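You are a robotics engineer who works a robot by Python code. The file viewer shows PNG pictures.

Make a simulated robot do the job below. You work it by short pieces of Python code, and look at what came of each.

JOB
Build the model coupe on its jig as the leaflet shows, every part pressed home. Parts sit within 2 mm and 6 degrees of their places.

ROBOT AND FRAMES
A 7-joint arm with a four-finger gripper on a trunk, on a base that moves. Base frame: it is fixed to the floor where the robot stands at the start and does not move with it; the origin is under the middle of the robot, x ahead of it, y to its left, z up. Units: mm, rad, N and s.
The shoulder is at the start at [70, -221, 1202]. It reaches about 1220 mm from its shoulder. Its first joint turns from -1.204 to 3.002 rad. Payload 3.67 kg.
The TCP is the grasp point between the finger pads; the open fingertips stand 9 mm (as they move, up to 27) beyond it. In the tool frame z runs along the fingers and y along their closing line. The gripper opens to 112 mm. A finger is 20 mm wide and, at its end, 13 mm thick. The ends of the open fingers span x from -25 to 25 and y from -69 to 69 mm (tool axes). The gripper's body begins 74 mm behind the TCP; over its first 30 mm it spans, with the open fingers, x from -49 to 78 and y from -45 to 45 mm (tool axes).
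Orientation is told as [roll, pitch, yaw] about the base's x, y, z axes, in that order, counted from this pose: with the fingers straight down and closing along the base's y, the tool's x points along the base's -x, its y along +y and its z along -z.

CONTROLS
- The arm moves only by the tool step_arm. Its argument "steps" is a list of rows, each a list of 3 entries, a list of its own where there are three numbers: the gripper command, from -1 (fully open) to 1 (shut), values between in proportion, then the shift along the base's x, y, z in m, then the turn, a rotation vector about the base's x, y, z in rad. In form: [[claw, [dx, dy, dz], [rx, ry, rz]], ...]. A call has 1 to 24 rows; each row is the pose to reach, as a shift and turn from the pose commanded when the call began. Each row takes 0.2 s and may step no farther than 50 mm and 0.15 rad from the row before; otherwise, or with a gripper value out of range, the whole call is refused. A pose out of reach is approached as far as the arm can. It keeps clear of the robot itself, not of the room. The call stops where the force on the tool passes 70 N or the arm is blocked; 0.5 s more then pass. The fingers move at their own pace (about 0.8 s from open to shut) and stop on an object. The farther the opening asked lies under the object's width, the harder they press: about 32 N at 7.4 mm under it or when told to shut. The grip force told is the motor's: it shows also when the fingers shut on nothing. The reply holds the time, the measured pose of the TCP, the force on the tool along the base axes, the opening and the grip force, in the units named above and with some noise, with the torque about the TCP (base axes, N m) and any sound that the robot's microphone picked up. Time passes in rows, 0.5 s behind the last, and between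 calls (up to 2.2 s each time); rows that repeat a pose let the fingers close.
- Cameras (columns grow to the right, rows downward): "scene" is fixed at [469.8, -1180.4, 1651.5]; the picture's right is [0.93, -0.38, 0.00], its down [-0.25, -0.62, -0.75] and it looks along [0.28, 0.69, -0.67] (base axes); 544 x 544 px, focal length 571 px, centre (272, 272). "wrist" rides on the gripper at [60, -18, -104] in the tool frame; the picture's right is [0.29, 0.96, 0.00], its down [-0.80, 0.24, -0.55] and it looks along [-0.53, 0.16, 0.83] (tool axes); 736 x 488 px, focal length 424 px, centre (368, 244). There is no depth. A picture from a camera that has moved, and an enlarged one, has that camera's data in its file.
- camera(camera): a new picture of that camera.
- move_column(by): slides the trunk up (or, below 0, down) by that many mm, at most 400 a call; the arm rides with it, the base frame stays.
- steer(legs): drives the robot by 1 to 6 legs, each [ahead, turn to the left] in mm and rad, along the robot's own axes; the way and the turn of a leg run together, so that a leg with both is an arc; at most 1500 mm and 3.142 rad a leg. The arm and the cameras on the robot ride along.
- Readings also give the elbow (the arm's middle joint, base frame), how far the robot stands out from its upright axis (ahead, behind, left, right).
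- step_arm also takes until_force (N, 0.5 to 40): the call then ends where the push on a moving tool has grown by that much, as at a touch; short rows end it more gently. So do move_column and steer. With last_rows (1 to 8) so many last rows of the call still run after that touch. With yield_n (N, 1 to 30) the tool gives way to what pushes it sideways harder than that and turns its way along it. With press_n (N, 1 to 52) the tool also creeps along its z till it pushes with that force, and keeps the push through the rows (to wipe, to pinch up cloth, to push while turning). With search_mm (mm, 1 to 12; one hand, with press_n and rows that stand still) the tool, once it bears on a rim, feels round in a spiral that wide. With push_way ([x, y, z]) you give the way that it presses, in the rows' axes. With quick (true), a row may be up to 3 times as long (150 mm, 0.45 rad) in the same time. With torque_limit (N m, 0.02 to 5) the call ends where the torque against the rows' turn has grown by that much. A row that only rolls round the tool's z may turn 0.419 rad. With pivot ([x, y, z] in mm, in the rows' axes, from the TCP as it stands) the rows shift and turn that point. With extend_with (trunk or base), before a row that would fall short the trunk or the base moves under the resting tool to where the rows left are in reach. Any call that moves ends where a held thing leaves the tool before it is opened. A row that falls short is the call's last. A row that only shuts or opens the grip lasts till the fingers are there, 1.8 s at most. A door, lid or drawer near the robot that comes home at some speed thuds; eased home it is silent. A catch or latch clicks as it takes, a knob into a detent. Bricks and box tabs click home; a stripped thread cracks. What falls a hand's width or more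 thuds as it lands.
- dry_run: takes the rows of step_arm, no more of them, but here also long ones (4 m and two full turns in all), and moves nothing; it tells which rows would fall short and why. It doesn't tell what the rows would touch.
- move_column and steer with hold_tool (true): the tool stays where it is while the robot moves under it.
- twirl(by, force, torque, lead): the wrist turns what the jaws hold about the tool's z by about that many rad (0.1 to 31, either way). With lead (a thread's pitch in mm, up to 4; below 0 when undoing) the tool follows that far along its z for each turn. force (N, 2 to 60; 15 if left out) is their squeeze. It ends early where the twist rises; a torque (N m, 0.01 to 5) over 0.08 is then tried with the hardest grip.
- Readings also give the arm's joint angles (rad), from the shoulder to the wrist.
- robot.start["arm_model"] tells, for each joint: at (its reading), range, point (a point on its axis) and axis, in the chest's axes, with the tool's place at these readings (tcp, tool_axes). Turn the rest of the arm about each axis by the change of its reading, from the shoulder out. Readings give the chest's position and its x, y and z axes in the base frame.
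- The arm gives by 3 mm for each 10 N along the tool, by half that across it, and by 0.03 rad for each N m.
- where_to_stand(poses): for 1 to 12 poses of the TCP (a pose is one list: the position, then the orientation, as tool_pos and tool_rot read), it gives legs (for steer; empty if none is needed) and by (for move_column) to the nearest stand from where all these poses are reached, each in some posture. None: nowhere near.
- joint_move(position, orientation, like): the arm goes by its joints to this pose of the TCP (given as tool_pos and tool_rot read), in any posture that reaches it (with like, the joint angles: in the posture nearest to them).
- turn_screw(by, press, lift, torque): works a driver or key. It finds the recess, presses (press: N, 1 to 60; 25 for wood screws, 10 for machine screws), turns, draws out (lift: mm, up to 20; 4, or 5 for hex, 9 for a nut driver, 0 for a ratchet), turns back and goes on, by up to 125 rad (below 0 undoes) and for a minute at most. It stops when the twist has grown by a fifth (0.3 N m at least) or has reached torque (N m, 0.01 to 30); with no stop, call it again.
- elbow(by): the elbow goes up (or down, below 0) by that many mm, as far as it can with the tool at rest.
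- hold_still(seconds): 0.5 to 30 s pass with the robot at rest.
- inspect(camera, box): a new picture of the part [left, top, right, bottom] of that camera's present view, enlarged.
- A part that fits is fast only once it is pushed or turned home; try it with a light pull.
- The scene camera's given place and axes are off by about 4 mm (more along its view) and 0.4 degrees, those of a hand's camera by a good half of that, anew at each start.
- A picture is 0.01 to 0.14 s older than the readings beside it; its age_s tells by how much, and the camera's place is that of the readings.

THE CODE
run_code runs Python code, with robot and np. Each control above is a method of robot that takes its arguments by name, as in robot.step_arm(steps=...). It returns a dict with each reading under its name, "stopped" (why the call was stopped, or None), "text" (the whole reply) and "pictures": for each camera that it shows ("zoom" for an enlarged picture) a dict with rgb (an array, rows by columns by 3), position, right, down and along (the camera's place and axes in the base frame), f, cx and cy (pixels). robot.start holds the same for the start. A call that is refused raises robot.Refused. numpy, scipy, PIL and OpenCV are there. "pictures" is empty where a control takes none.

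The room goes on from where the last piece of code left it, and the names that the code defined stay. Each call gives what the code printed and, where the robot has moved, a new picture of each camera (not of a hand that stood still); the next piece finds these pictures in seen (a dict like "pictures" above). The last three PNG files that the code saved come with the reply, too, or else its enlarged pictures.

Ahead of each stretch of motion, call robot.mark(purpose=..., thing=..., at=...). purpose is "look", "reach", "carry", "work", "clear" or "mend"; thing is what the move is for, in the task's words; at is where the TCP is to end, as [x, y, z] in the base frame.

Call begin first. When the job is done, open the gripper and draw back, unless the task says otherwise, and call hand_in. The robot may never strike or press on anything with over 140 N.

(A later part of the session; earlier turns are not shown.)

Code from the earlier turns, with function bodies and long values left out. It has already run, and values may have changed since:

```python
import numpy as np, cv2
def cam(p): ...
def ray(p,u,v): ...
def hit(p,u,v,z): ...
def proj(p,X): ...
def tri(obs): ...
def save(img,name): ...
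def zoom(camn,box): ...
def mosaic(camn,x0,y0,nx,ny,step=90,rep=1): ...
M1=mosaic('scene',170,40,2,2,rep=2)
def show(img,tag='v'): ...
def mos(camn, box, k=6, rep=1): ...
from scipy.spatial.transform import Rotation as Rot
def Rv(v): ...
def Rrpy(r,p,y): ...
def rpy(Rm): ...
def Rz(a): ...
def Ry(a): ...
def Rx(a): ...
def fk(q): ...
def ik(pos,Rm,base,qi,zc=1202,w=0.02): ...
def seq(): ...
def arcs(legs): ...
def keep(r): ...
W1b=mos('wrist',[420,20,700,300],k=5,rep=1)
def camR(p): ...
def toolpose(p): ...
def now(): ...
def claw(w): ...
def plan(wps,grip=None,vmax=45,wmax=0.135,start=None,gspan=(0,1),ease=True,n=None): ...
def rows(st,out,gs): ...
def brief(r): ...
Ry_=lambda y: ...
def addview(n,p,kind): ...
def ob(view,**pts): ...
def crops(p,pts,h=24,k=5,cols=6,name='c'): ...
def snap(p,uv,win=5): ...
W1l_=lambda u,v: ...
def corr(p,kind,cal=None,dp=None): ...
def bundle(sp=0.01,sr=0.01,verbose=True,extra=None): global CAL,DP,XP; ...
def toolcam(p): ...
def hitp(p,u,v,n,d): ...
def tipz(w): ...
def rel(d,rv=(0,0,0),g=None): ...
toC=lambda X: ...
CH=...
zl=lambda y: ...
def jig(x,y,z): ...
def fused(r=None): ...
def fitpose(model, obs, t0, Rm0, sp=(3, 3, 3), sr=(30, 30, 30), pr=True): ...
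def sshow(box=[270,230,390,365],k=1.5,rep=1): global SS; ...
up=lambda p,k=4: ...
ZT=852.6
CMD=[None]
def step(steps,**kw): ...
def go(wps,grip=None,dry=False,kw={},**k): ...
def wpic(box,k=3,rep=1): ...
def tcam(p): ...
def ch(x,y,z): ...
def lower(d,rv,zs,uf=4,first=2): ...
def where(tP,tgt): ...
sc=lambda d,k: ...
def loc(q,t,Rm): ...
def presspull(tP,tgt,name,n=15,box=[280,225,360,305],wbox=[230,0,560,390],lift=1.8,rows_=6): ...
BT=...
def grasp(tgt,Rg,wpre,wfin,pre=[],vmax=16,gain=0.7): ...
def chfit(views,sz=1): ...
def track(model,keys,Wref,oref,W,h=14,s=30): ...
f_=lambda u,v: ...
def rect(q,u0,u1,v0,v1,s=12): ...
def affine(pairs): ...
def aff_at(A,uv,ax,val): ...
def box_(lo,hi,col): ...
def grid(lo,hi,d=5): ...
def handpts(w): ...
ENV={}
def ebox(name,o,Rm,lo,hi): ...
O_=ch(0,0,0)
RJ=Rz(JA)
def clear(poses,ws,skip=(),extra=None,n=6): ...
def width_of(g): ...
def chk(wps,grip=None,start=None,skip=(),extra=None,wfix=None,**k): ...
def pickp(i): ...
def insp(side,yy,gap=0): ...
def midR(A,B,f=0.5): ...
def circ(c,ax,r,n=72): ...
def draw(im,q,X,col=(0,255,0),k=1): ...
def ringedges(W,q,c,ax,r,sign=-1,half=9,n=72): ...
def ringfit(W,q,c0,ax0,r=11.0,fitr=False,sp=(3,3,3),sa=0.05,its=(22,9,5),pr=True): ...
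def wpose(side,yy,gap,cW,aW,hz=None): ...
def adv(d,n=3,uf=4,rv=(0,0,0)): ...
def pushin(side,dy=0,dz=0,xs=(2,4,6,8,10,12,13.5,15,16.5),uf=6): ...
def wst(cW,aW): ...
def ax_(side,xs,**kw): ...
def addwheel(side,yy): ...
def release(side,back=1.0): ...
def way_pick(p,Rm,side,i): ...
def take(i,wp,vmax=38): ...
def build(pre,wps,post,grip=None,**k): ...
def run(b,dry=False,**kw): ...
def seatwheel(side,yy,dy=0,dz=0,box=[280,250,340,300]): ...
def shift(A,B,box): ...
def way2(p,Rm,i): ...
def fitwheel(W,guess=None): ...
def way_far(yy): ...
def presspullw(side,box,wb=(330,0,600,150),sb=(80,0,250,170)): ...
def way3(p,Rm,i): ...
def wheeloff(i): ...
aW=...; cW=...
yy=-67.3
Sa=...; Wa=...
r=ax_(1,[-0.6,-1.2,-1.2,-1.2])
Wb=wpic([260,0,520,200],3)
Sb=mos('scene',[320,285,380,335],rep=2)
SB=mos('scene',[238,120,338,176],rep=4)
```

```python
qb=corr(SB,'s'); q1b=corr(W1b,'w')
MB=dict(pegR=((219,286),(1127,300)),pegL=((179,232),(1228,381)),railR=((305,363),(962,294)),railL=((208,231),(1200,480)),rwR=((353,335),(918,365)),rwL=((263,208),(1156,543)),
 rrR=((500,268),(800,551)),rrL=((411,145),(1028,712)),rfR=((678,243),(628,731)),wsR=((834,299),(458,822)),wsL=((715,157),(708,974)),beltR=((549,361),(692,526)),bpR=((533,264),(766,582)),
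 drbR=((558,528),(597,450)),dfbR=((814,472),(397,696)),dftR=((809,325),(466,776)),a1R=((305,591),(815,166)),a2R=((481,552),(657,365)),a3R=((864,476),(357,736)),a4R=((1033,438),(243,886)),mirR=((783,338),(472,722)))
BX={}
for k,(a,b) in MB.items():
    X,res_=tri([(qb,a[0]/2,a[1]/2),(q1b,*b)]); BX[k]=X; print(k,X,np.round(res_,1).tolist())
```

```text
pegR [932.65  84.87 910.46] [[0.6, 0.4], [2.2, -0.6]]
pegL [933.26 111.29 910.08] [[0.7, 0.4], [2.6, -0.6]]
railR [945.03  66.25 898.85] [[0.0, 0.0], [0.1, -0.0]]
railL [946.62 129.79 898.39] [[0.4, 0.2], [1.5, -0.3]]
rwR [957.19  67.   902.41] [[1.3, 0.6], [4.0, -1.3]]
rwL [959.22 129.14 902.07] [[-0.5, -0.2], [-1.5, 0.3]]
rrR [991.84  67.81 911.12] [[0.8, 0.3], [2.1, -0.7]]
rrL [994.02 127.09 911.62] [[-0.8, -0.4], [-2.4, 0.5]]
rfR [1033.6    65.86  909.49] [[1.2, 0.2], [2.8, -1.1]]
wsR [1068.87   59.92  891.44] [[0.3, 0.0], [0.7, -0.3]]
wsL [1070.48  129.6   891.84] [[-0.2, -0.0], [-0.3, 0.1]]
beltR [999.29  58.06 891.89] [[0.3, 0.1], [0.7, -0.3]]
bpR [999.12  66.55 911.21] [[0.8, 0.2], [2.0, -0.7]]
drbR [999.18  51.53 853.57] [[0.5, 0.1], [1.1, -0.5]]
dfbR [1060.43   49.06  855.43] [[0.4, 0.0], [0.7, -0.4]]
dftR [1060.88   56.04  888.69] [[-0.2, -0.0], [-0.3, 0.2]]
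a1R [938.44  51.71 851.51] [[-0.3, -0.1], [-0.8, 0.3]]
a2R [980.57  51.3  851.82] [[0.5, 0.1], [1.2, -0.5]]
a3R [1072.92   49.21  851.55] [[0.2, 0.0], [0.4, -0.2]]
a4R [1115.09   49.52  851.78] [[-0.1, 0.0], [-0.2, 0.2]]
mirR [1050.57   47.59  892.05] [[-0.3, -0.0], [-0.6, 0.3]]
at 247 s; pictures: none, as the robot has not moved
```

```python
BC=np.array([1027.85,96.1,ZT]); BYAW=-0.024
ebox('body',BC,Rz(BYAW),(-122,-46,0),(120,46,61)); ebox('wing',(1016.5,-148.5,ZT),np.eye(3),(-48,-25,0),(48,25,22)); ebox('rest',(860,-150,ZT),np.eye(3),(-55,-75,0),(55,75,14))
RB0=Ry_(BYAW); gB=BC+Rz(BYAW)@np.array([-16,0,21.5]); print(gB)
p,Rm=fused(); CMD[0]=(p,Rm)
def way_body(p,Rm):
    pre=[(p+RJ@np.array([8,0,6.]),Rm),(p+RJ@np.array([18,0,22.]),Rm)]
    return build(pre,[(np.array([955,-470,965.]),midR(Rm,RB0,0.3)),(np.array([965,-200,1000.]),midR(Rm,RB0,0.9)),(gB+[-8,-40,112],RB0)],[(gB+[-2,-10,92],RB0),(gB+[0,-1,72],RB0),(gB+[0,0,64],RB0)],grip=-1,gspan=(0.3,0.9),vmax=45)
b=way_body(p,Rm); clear(b[1],[max(43,width_of(g)) for g in b[2]],n=10); run(b,dry=True)
```

```text
[1011.85   96.48  874.1 ]
  clearance [('wh1-67', (5.6, 0)), ('chW', (14.4, 0)), ('table', (18.5, 0)), ('fax', (19.3, 0)), ('chN', (20.2, 0)), ('dash', (21.1, 0)), ('body', (21.9, 18)), ('block', (29.1, 0)), ('faxT', (29.7, 0)), ('seats', (32.2, 0))]
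19 rows: every row is in reach
at 247 s; pictures: scene, wrist
```

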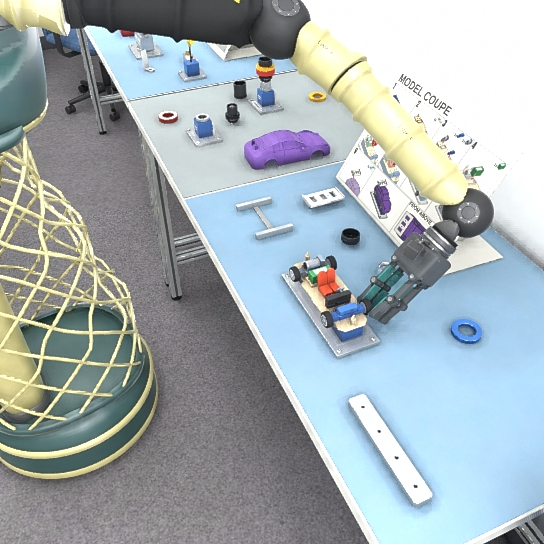

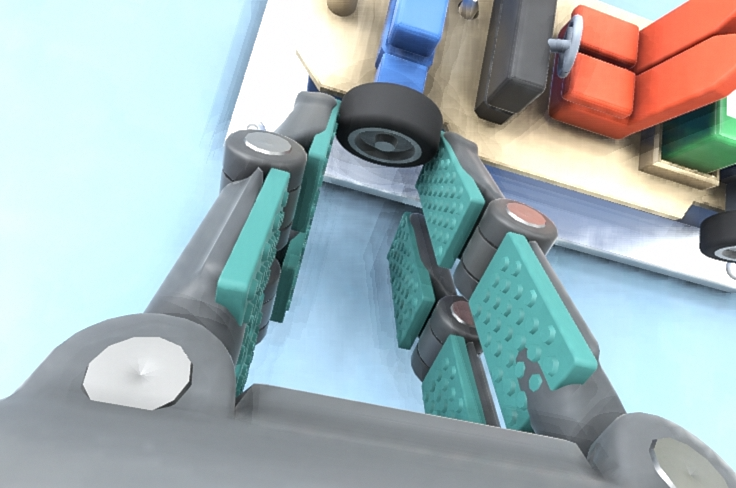

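```python
p,Rm=release(1,1.4)
robot.mark(purpose='reach',thing='body',at=[*map(float,gB)])
r=run(way_body(p,Rm))
WBo=wpic([130,0,690,420],2,rep=2); show(WBo['rgb']); SC=sshow([275,240,390,365],1.5,rep=2)
```

```text
stopped: None | t 247.4 pos [942.0, -543.9, 897.4] rot [-0.002, 0.775, 0.034] F [-0.3, 0.8, 0.0] T [0.01, 0.01, -0.01] w 42.5 g 0.0 q [1.435, 0.428, -0.96, 0.965, 0.634, -1.443, -0.939] elbow [889.6, -166.4, 1289.5]
  >> joints allow a turn about the tool's z of: [4.014, -2.618]
  stopped: None | t 251.7 pos [1011.9, 96.6, 939.1] rot [-0.004, 0.001, -0.024] F [0.4, 0.2, -0.6] T [0.01, -0.01, 0.02] w 112.0 g 0.1 q [2.087, -0.237, -0.225, 1.84, 0.892, -0.401, -0.511] elbow [816.7, 182.5, 1594.9]
  >> joints allow a turn about the tool's z of: [3.665, -4.189]
  true [1011.27   97.17  939.29] err [-0.58  0.69  1.19] [-2.65  0.49 -0.56]
at 252 s; pictures: scene, wrist, v181.png, v182.png
```

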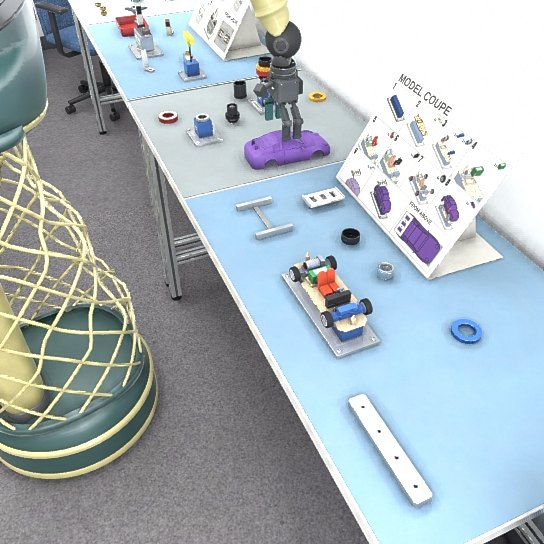

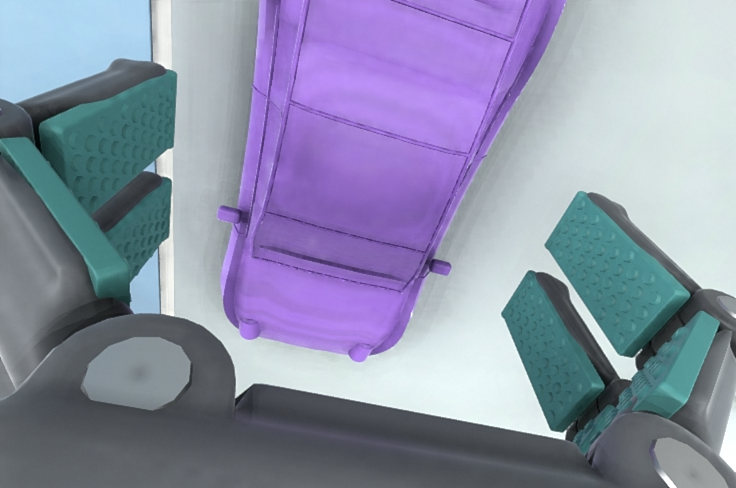

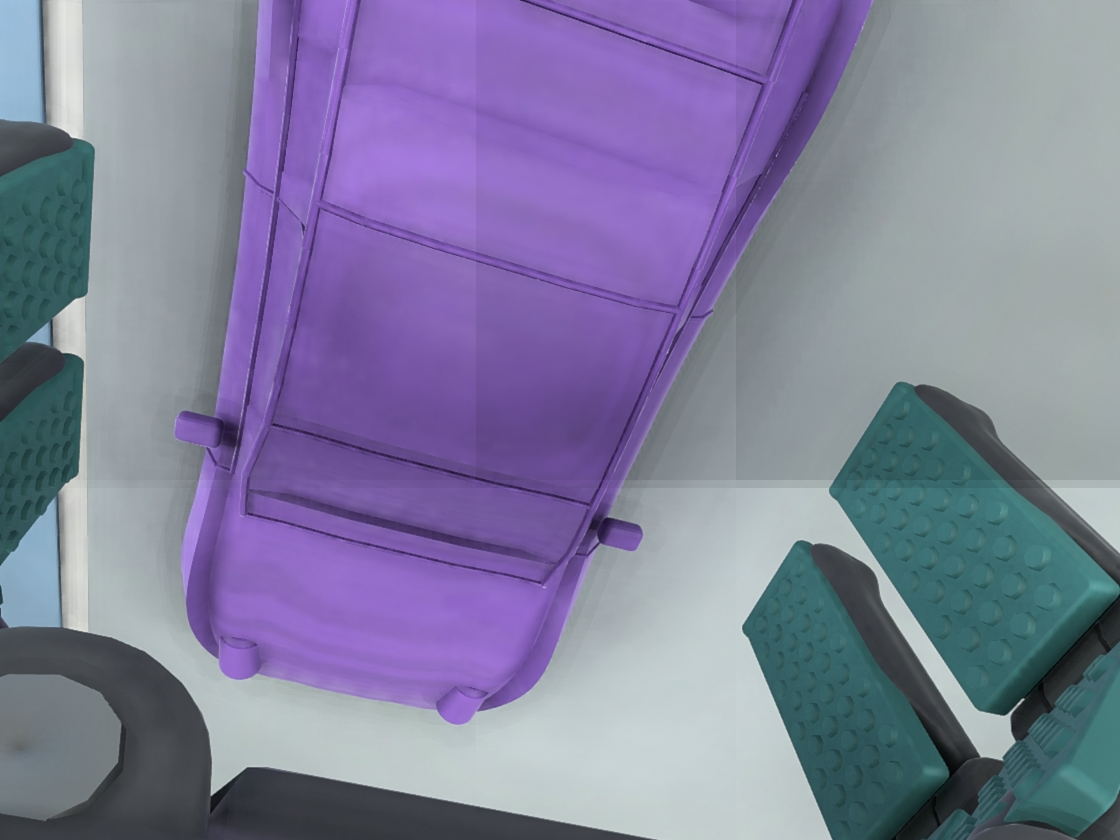

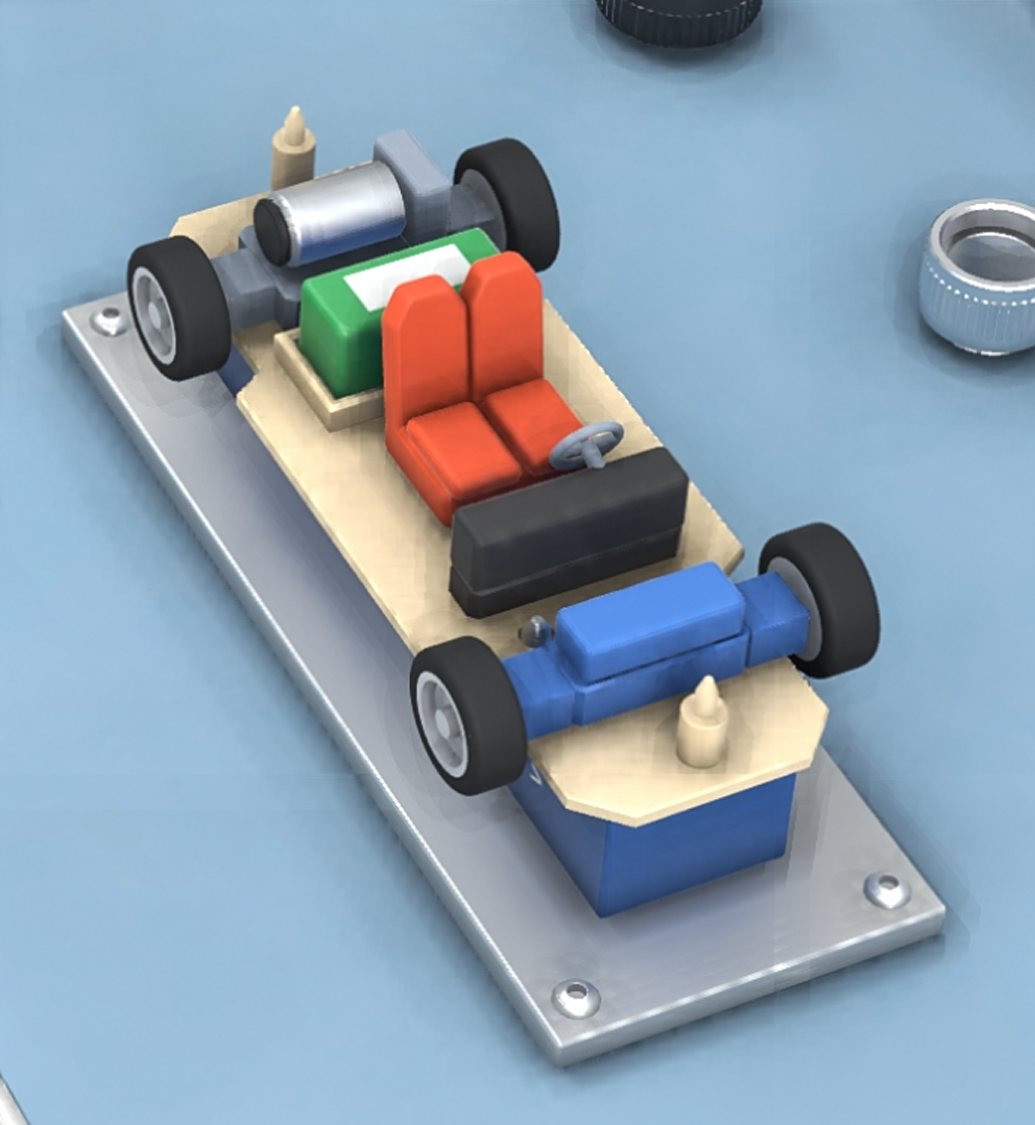

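```python
qo=corr(WBo,'w')
oB=dict(rwL=(767,80),rrR=(318,205),rrL=(679,309),rfR=(271,425),rfL=(590,504),wsR=(243,514),wsL=(544,584),beltR=(275,194),bpR=(305,229),dftR=(232,472),mirR=(196,426),mirL=(622,534))
extra_s=dict(rfL=(581,119))
for k in oB:
    v=[(qo,*oB[k])]
    if k in MB: v+=[(qb,MB[k][0][0]/2,MB[k][0][1]/2),(q1b,*MB[k][1])]
    elif k in extra_s: v+=[(qb,extra_s[k][0]/2,extra_s[k][1]/2)]
    else: print(k,hit(qo,*oB[k],892.3)); continue
    X,res_=tri(v); print(k,X,np.round(res_,1).tolist(),'ray at z',hit(qo,*oB[k],BX.get(k,X)[2]+0.5)-BX.get(k,X))
print(BT)
qc=corr(SC,'s'); im=cv2.resize(SC['rgb'],None,fx=3,fy=3,interpolation=cv2.INTER_CUBIC).astype(np.uint8)
for z in (23.3,): draw(im,qc,np.array([ch(x,y,z) for x,y in [(-22,27.2),(22,27.2),(22,47.2),(-22,47.2),(-22,27.2)]]),(255,255,0),3)
draw(im,qc,np.array([ch(x,y,6.4) for x,y in [(-25.3,23.7),(25.3,23.7),(25.3,50.8),(-25.3,50.8),(-25.3,23.7)]]),(255,0,255),3)
show(im[150:950,200:1200])
```

```text
rwL [958.76 129.09 902.16] [[-3.3, 5.7], [-1.4, -0.2], [0.6, -1.8]] ray at z [-1.33 -0.05  0.5 ]
rrR [991.72  67.67 911.2 ] [[0.0, 1.3], [0.6, 0.3], [2.3, -1.5]] ray at z [-0.45 -0.13  0.5 ]
rrL [993.61 127.52 911.13] [[-2.6, 6.0], [-2.0, 0.4], [-0.5, -1.2]] ray at z [-1.8   0.09  0.5 ]
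rfR [1033.41   65.74  909.46] [[0.0, 2.1], [0.9, 0.5], [2.9, -2.3]] ray at z [-0.94 -0.12  0.5 ]
rfL [1035.22  127.18  909.09] [[-1.2, 3.7], [-1.4, 1.0]] ray at z [-1.2  -0.23  0.5 ]
wsR [1068.92   60.41  890.79] [[-0.6, 1.8], [-0.1, 0.8], [1.5, -0.4]] ray at z [-1.35  0.73  0.5 ]
wsL [1070.61  130.56  890.8 ] [[-0.7, 2.5], [-0.8, 1.0], [0.7, 0.1]] ray at z [-1.82  0.4   0.5 ]
beltR [998.74  57.98 891.76] [[-1.0, 6.4], [-0.8, 0.7], [2.2, -3.2]] ray at z [-1.89  0.03  0.5 ]
bpR [998.03  66.31 910.98] [[-1.9, 14.0], [-1.3, 1.4], [4.9, -6.9]] ray at z [-3.6 -0.2  0.5]
dftR [1060.78   56.44  888.03] [[-0.6, 3.0], [-0.8, 0.9], [0.6, -0.7]] ray at z [-1.73  0.63  0.5 ]
mirR [1050.34   48.38  890.77] [[-1.5, 6.4], [-1.6, 1.8], [1.4, -1.4]] ray at z [-2.99  1.35  0.5 ]
mirL [1050.47  142.28  892.3 ]
{'l1': array([-13.35,   6.03,  23.3 ]), 'l2': array([13.35,  6.03, 23.3 ]), 'l3': array([13.35, -6.03, 23.3 ]), 'l4': array([-13.35,  -6.03,  23.3 ])}
at 252 s; pictures: v183.png
```

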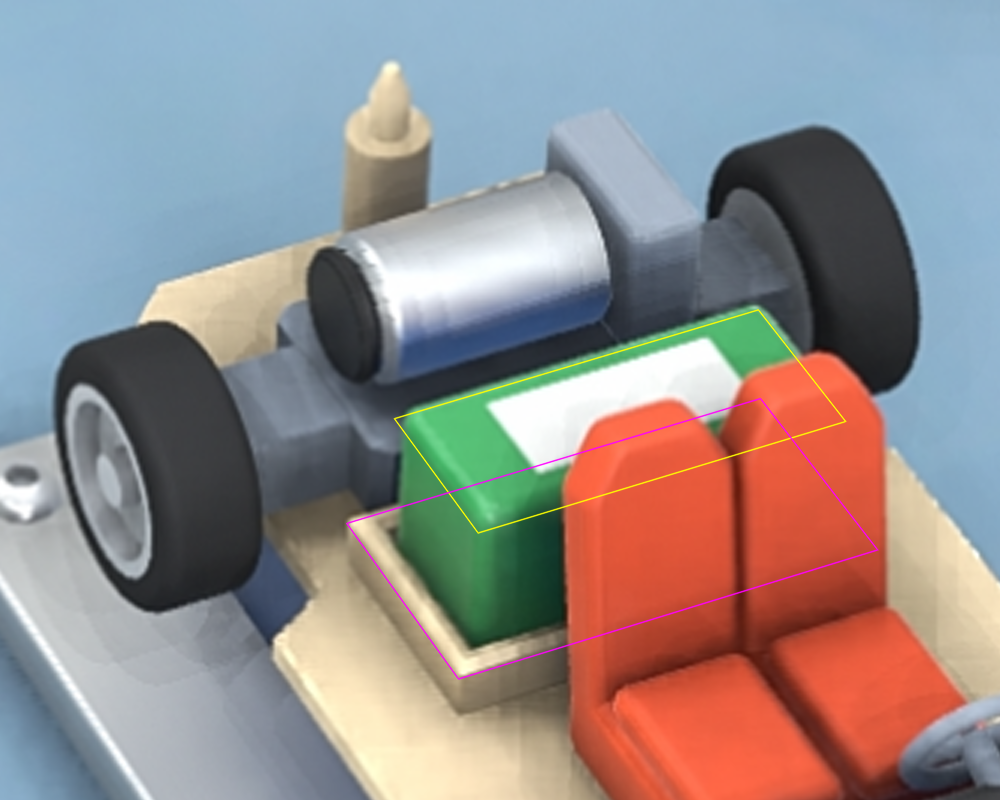

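```python
BX['rfL']=np.array([1035.3,127.2,909.3])
Lb={k:Rz(BYAW).T@(v-BC)+[0,0,0.8] for k,v in BX.items()}   # x forward, y left, z above the sill
for k in Lb: print(k,Lb[k])
BM={}
for k in ('peg','rail','rw','rr','rf','ws'):
    a,b=Lb[k+'R'],Lb[k+'L']; m=(a+b*[1,-1,1])/2; BM[k+'R']=m; BM[k+'L']=m*[1,-1,1]
for k in ('belt','drb','dfb','dft','a1','a2','a3','a4','mir'): BM[k+'R']=Lb[k+'R']; BM[k+'L']=Lb[k+'R']*[1,-1,1]
for k in ('a1','a2','a3','a4'): BM[k+'R'][2]=0; BM[k+'L'][2]=0
oo={k:v for k,v in oB.items() if k not in ('bpR','mirR','mirL')}
tb,Rb=fitpose(BM,[(qo,oo,2)],BC-[0,0,0.4],Rz(BYAW),sp=(3,3,0.5),sr=(2,2,30)); print(tb,Rot.from_matrix(Rb).as_rotvec())
print('arch tops',Rz(BYAW).T@(hitp(qb,415/2,470/2,Rz(BYAW)[:,1],Rz(BYAW)[:,1]@BC-46.5)-BC),Rz(BYAW).T@(hitp(qb,965/2,359/2,Rz(BYAW)[:,1],Rz(BYAW)[:,1]@BC-45.5)-BC))
print('sides',[Rz(BYAW).T@(hit(qo,*uv,ZT+18)-tb) for uv in [(245,173),(713,313),(218,410),(585,560)]])
```

```text
pegR [-94.9  -13.51  58.66]
pegL [-94.92  12.91  58.28]
railR [-82.08 -31.82  47.05]
railL [-82.01  31.74  46.59]
rwR [-69.95 -30.78  50.61]
rwL [-69.41  31.39  50.27]
rrR [-35.32 -29.15  59.32]
rrL [-34.57  30.17  59.82]
rfR [  6.47 -30.1   57.69]
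wsR [ 41.87 -35.19  39.64]
wsL [41.82 34.52 40.04]
beltR [-27.63 -38.71  40.09]
bpR [-28.01 -30.23  59.41]
drbR [-27.6  -45.25   1.77]
dfbR [ 33.7  -46.24   3.63]
dftR [ 33.98 -39.25  36.89]
a1R [-88.32 -46.53  -0.29]
a2R [-46.19 -45.93   0.02]
a3R [ 46.18 -45.79  -0.25]
a4R [ 88.34 -44.48  -0.02]
mirR [ 23.88 -47.95  40.25]
rfL [ 6.7  31.27 57.5 ]
d [-1.22  0.36 -0.14 -0.24  0.74  0.17] sd [0.21 0.16 0.31 1.95 1.95 2.68] res [ 0.5 -0.4  0.1 -1.1 -1.2 -0.1 -0.  -0.8  0.1  0.1 -0.1  0.2  0.1  0.5  0.8  2.1 -0.6  0.6]
[1026.63   96.46  852.06] [-0.    0.   -0.02]
arch tops [-62.17 -46.5   23.64] [ 69.78 -45.5   23.63]
sides [array([-23.84, -48.62,  18.54]), array([-23.72,  51.86,  18.54]), array([ 30.53, -47.08,  18.54]), array([47.31, 49.37, 18.54])]
at 252 s; pictures: none, as the robot has not moved
```

```python
gB=np.array([1026.8,96.2,ZT])+Rz(BYAW)@np.array([-16,0,21.5])
robot.mark(purpose='reach',thing='body',at=[*map(float,gB)])
r=go([(gB,RB0)],vmax=16)
p,Rm=fused(); d=(gB-p)*0.35
r=step([rel(d,g=claw(102)),rel(d,g=claw(94)),rel(d,g=claw(84)),rel(d,g=claw(84))])
pg,Rg=fused(); print(pg,rpy(Rg)*1000)
WBg=wpic([60,0,736,420],2,rep=2); show(WBg['rgb']); sshow([238,95,338,176],2,rep=2)
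```

```text
stopped: None | t 253.2 pos [1012.5, 96.5, 874.8] rot [-0.004, 0.001, -0.026] F [1.0, 0.1, 0.2] T [-0.01, -0.03, 0.03] w 112.0 g 0.0 q [1.979, -0.192, -0.195, 1.777, 0.895, -0.326, -0.524] elbow [847.0, 162.7, 1542.0]
  >> joints allow a turn about the tool's z of: [3.665, -4.189]
  true [1012.01   96.74  874.62] [ -2.7   0.  -25.2] mrad; err [1.21 0.15 0.52] [-2.73  0.07 -1.21]
  stopped: None | t 254.8 pos [1011.4, 96.1, 875.3] rot [-0.004, 0.003, -0.026] F [0.0, -0.7, 1.6] T [0.07, -0.03, -0.04] w 95.4 g 29.5 q [1.979, -0.192, -0.194, 1.778, 0.894, -0.326, -0.522] elbow [846.6, 163.6, 1545.9]
  >> mean force: [0.23, -0.32, 1.0]
  >> joints allow a turn about the tool's z of: [3.665, -4.189]
[1010.68   96.38  875.02] [ -2.59   1.88 -25.56]
at 255 s; pictures: scene, wrist, v184.png, v185.png
```

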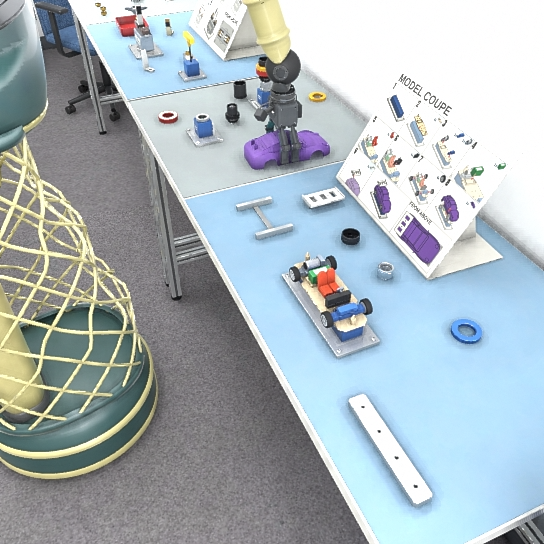

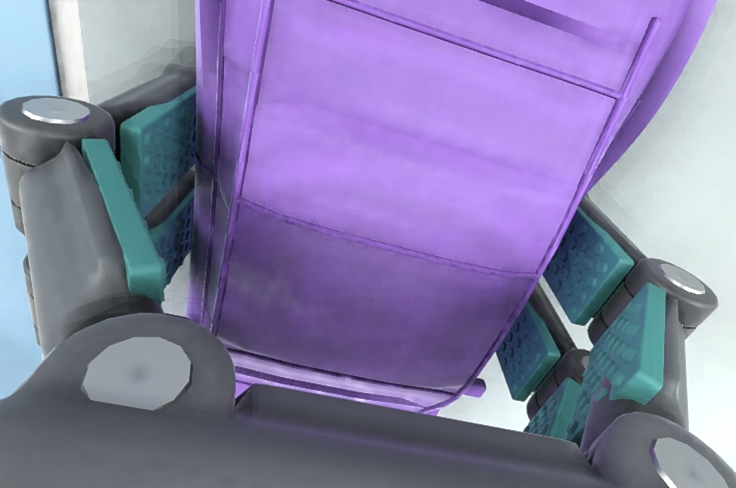

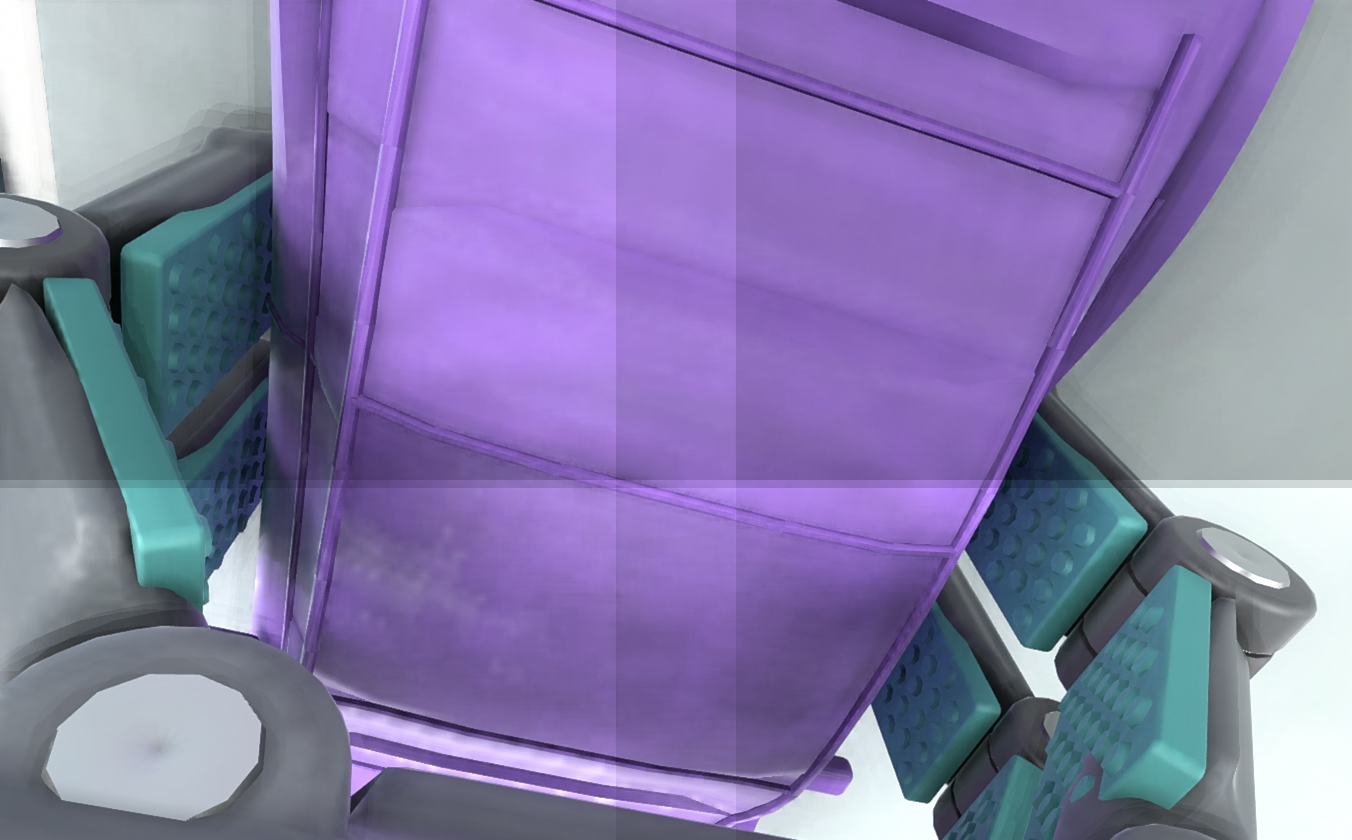

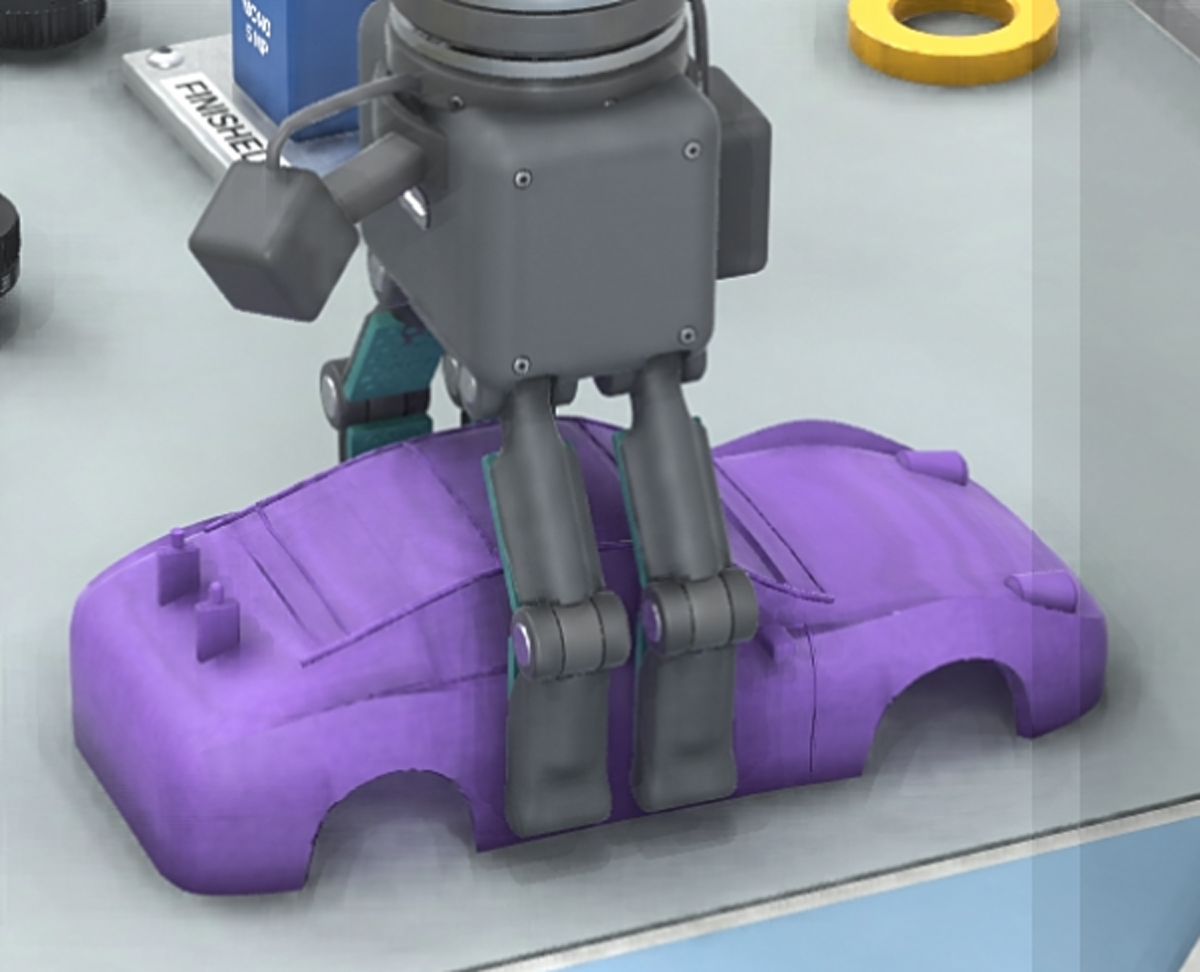

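```python
qt=toolcam(WBg); og=dict(railL=(1191,38),rwL=(1124,193),rrR=(354,399),rrL=(957,551),rfL=(795,793),beltR=(311,345))
t0=Rg.T@(np.array([1026.7,96.3,ZT])-pg); Rr0=Rg.T@Rz(BYAW); print(t0)
tB,RBt=fitpose(BM,[(qt,og,3)],t0,Rr0,sp=(2,2,1),sr=(4,4,6)); print(tB,Rot.from_matrix(RBt@Rr0.T).as_rotvec()*1000)
ENV.pop('body',None)
tBE=np.array([(t0[0]+tB[0])/2,0.1,(t0[2]+tB[2])/2]); RBE=Rr0
RW=RJ@Rz(-np.pi/2)   # body frame on the chassis
RC=RW@RBE.T; print(rpy(RC)*1000)
TB=ch(0.3,-0.1,2.0); pT=TB-RC@tBE; print(pT)
BP=grid((-122,-48,0),(120,48,58),8)@RBE.T+tBE
p,Rm=fused(); CMD[0]=(p,Rm)
b=build([(p+[0,0,8],Rm),(p+[0,0,28],Rm)],[(p+[-25,-20,80],midR(Rm,RC,0.1)),(np.array([905,-170,985.]),midR(Rm,RC,0.68)),(pT+[0,40,68],RC)],[(pT+[0,8,62],RC),(pT+[0,0,48],RC),(pT+[0,0,33],RC),(pT+[0,0,23],RC),(pT+[0,0,19],RC)],vmax=42)
clear(b[1][1:-4],[95]*len(b[1]),extra=BP,n=10); run(b,dry=True)
```

```text
[-16.06   0.39  22.39]
d [ 0.32  0.28  0.47 -0.53 -3.56  0.89] sd [0.24 0.28 0.3  3.72 4.01 3.36] res [ 2.1 -0.  -0.  -0.7  0.5  0.  -2.4 -0.1 -0.9 -0.8 -0.1  3.1]
[-15.74   0.66  22.86] [-0.53 -3.56  0.89]
[   -2.59     1.88 -1543.36]
[ 866.99 -462.73  919.25]
  clearance [('seats', (22.0, 16)), ('table', (27.8, 0)), ('postR', (31.0, 16)), ('motor', (35.0, 16)), ('dash', (35.0, 16)), ('batt', (40.5, 16)), ('wh-1-67', (42.4, 16)), ('wh-166', (42.4, 16)), ('wh166', (42.4, 16)), ('wh1-67', (42.4, 16))]
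22 rows: every row is in reach
at 255 s; pictures: scene, wrist
```

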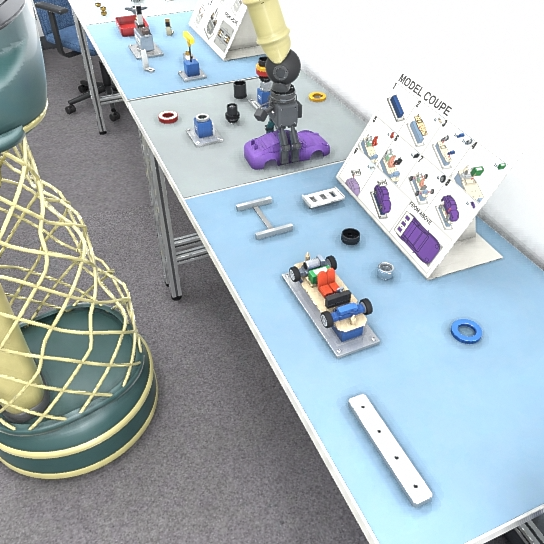

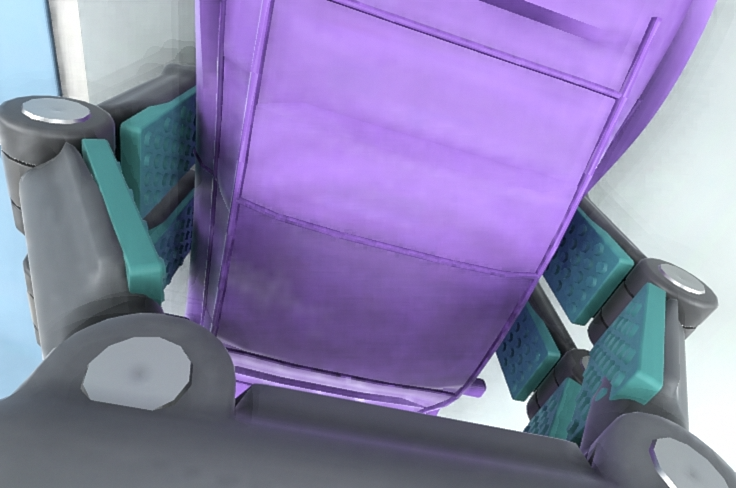

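```python
robot.mark(purpose='carry',thing='body',at=[*map(float,pT)])
r=run(b); where(tBE,TB)
Wb2=wpic([60,0,736,420],2,rep=2); print('slip',shift(WBg,Wb2,(400,50,1000,650)))
show(Wb2['rgb']); sshow([280,225,390,355],1.6,rep=3)
```

```text
stopped: None | t 260.3 pos [868.1, -461.6, 938.3] rot [0.001, -0.004, -1.538] F [0.1, 0.1, -0.7] T [0.01, 0.01, 0.05] w 95.4 g 29.0 q [2.065, 0.478, -0.787, 1.822, 1.145, -0.538, -0.101] elbow [853.3, -200.4, 1562.1]
  >> joints allow a turn about the tool's z of: [3.142, -4.712]
  true [ 867.93 -461.55  937.8 ] err [ 0.94  1.18 -0.46] [-5.14 -3.94  4.08]
  part vs place [ 1.12  1.03 18.63] tool rot [    1.2     -3.37 -1539.29]
slip [0.03 0.04]
at 260 s; pictures: scene, wrist, v186.png, v187.png
```

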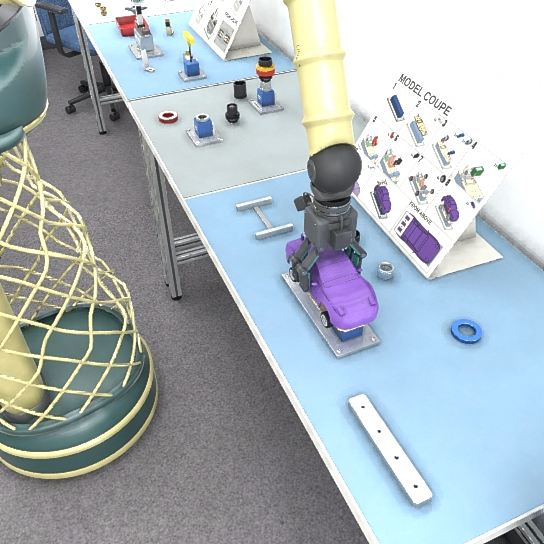

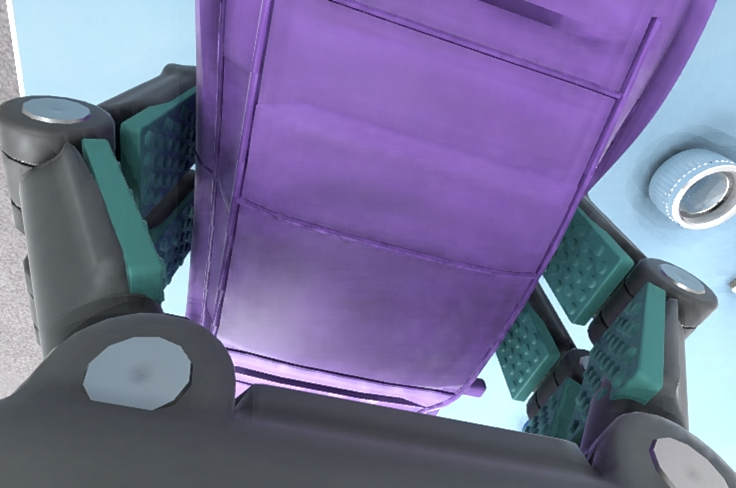

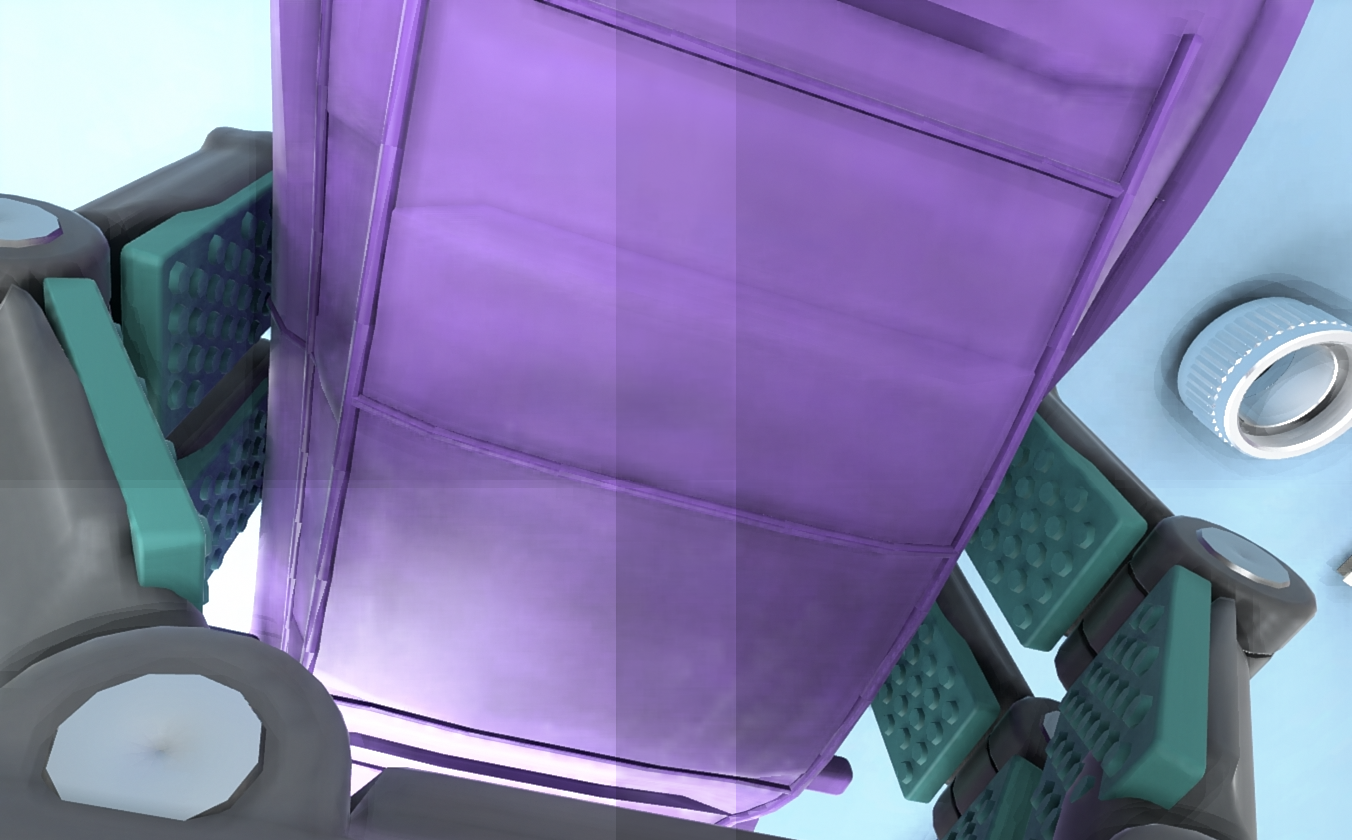

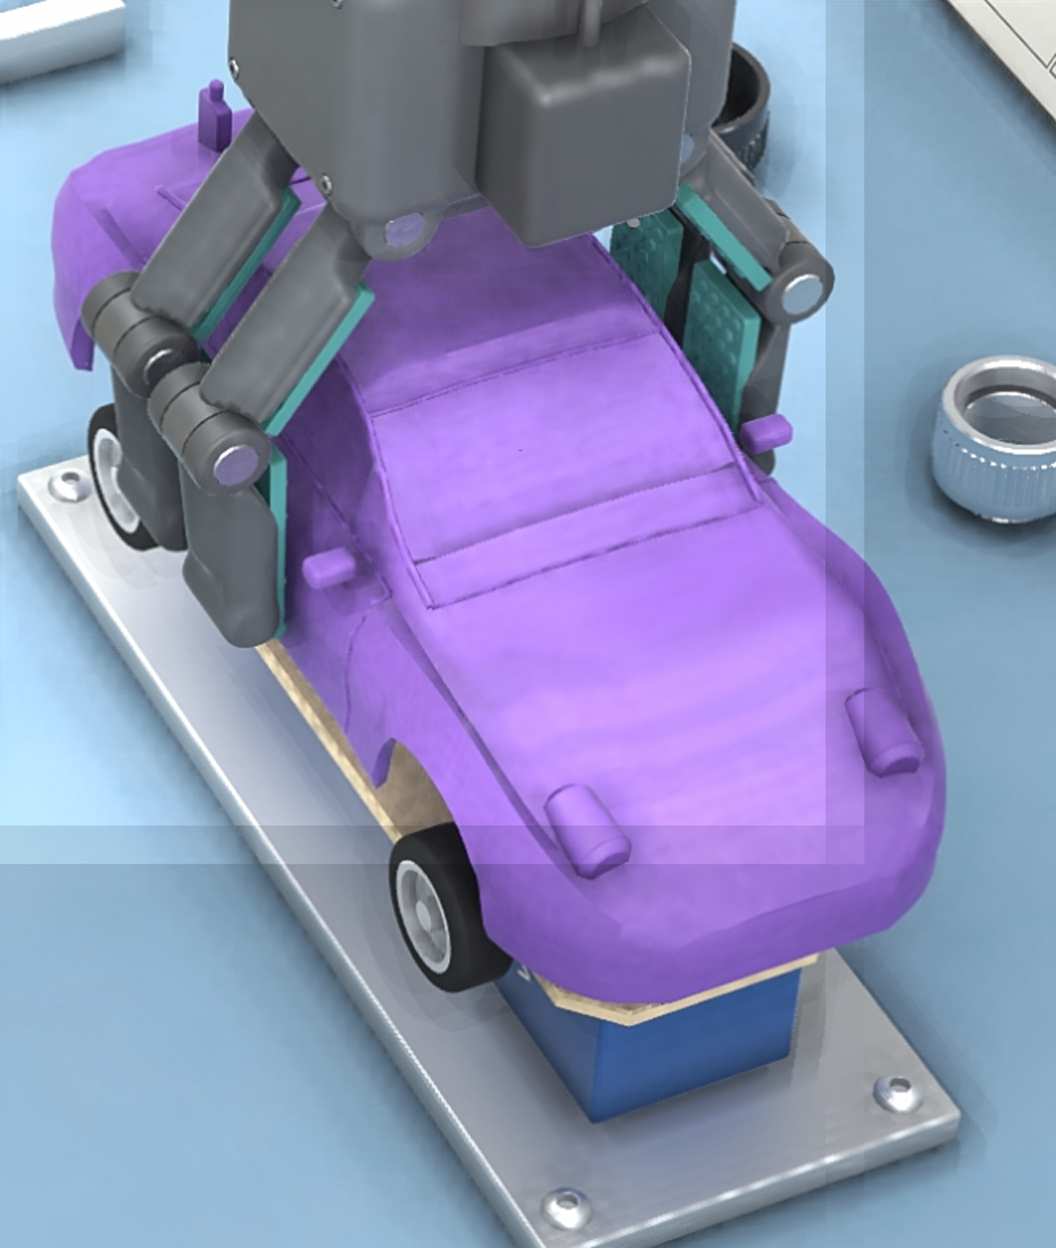

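```python
qs_=corr(SS,'s'); p,Rm=fused()
ob_=sc(dict(pegR=(216,84),railR=(158,190),rfR=(372,413),rfL=(661,331),wsR=(431,606),wsL=(760,506),a3R=(374,786),a1R=(78,369)),1.6)
print(ob_['pegR'])
tb,Rb=fitpose(BM,[(qs_,ob_,1.2)],p+Rm@tBE,Rm@RBE,sp=(3,3,0.5),sr=(3,3,10)); print('body in chassis',RJ.T@(tb-O_),Rot.from_matrix(Rb@RW.T).as_rotvec()*1000)
CH['postR']=np.array([-0.2,93.8,33.0])
oc=sc(dict(postF=(707.5,679),c2=(637,817),c3=(812,764),c1=(566,802),c4=(826,711),n4=(743,547),r2=(178,217),n6=(237,402)),1.5)
tc,Rc=fitpose(CH,[(qc,oc,1.2)],O_,RJ,sp=(3,3,0.3),sr=(1,1,10)); print('chassis',RJ.T@(tc-O_),Rot.from_matrix(Rc@RJ.T).as_rotvec()*1000)
print('rear post tip',Rc.T@(hit(qc,295/1.5,108/1.5,O_[2]+33)-tc), 'hubs',[Rc.T@(hitp(qc,u/1.5,v/1.5,RJ[:,0],RJ[:,0]@tc-46.2)-tc) for u,v in [(443,724),(153,316)]])
```

```text
(135.0, 52.5)
d [-0.68 -1.46 -0.05  1.09  3.97 -7.42] sd [0.35 0.55 0.48 2.28 3.27 2.81] res [ 1.   0.2  1.2 -0.2 -1.6  0.1 -2.2 -1.5 -0.2  0.1 -0.  -0.7  2.1  2.8 -0.3 -0.1]
body in chassis [ 0.7  -0.5  20.58] [-4.05  0.05 -3.34]
d [ 0.15 -0.03  0.05  0.2  -0.08  7.74] sd [0.26 0.35 0.3  0.99 1.   2.31] res [ 0.3  1.2 -0.6  1.2 -0.8 -3.2  0.9 -1.3  0.3 -0.4 -0.2  2.1  0.7  2.5 -0.5 -2.7]
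chassis [ 0.15 -0.04  0.05] [ 0.2  -0.08  7.74]
rear post tip [-1.1  90.28 32.93] hubs [array([-46.73, -68.13,   8.2 ]), array([-45.67,  68.31,   5.82])]
at 260 s; pictures: none, as the robot has not moved
```

```python
robot.mark(purpose='work',thing='body',at=[*map(float,pT)])
r=lower([-0.3,-0.2],[0.003,0.002,0],[3,6,8.5,10.5,12.5,14.5,16.5,18.5,20.5,22.5,24.5,26],uf=6); where(tBE,TB)
sshow([280,225,390,355],1.6,rep=2)
```

```text
stopped: stopped in row 11: the force on the tool changed by as much as was asked; the commanded pose now lies on the row's line, as far along as the tool got | t 263.0 pos [867.0, -462.9, 918.7] rot [-0.003, 0.0, -1.54] F [-2.4, -1.7, 0.4] T [0.05, 0.02, -0.03] w 95.4 g 29.7 q [2.04, 0.504, -0.757, 1.801, 1.147, -0.522, -0.105] elbow [853.5, -209.5, 1549.4]
  >> joints allow a turn about the tool's z of: [3.142, -4.712]
  >> heard: snap
  >> stopped in row 11: the force on the tool changed by as much as was asked; the commanded pose now lies on the row's line, as far along as the tool got
  part vs place [-0.29  0.13 -1.01] tool rot [   -2.04     0.42 -1540.48]
at 263 s; pictures: scene, wrist, v188.png
```

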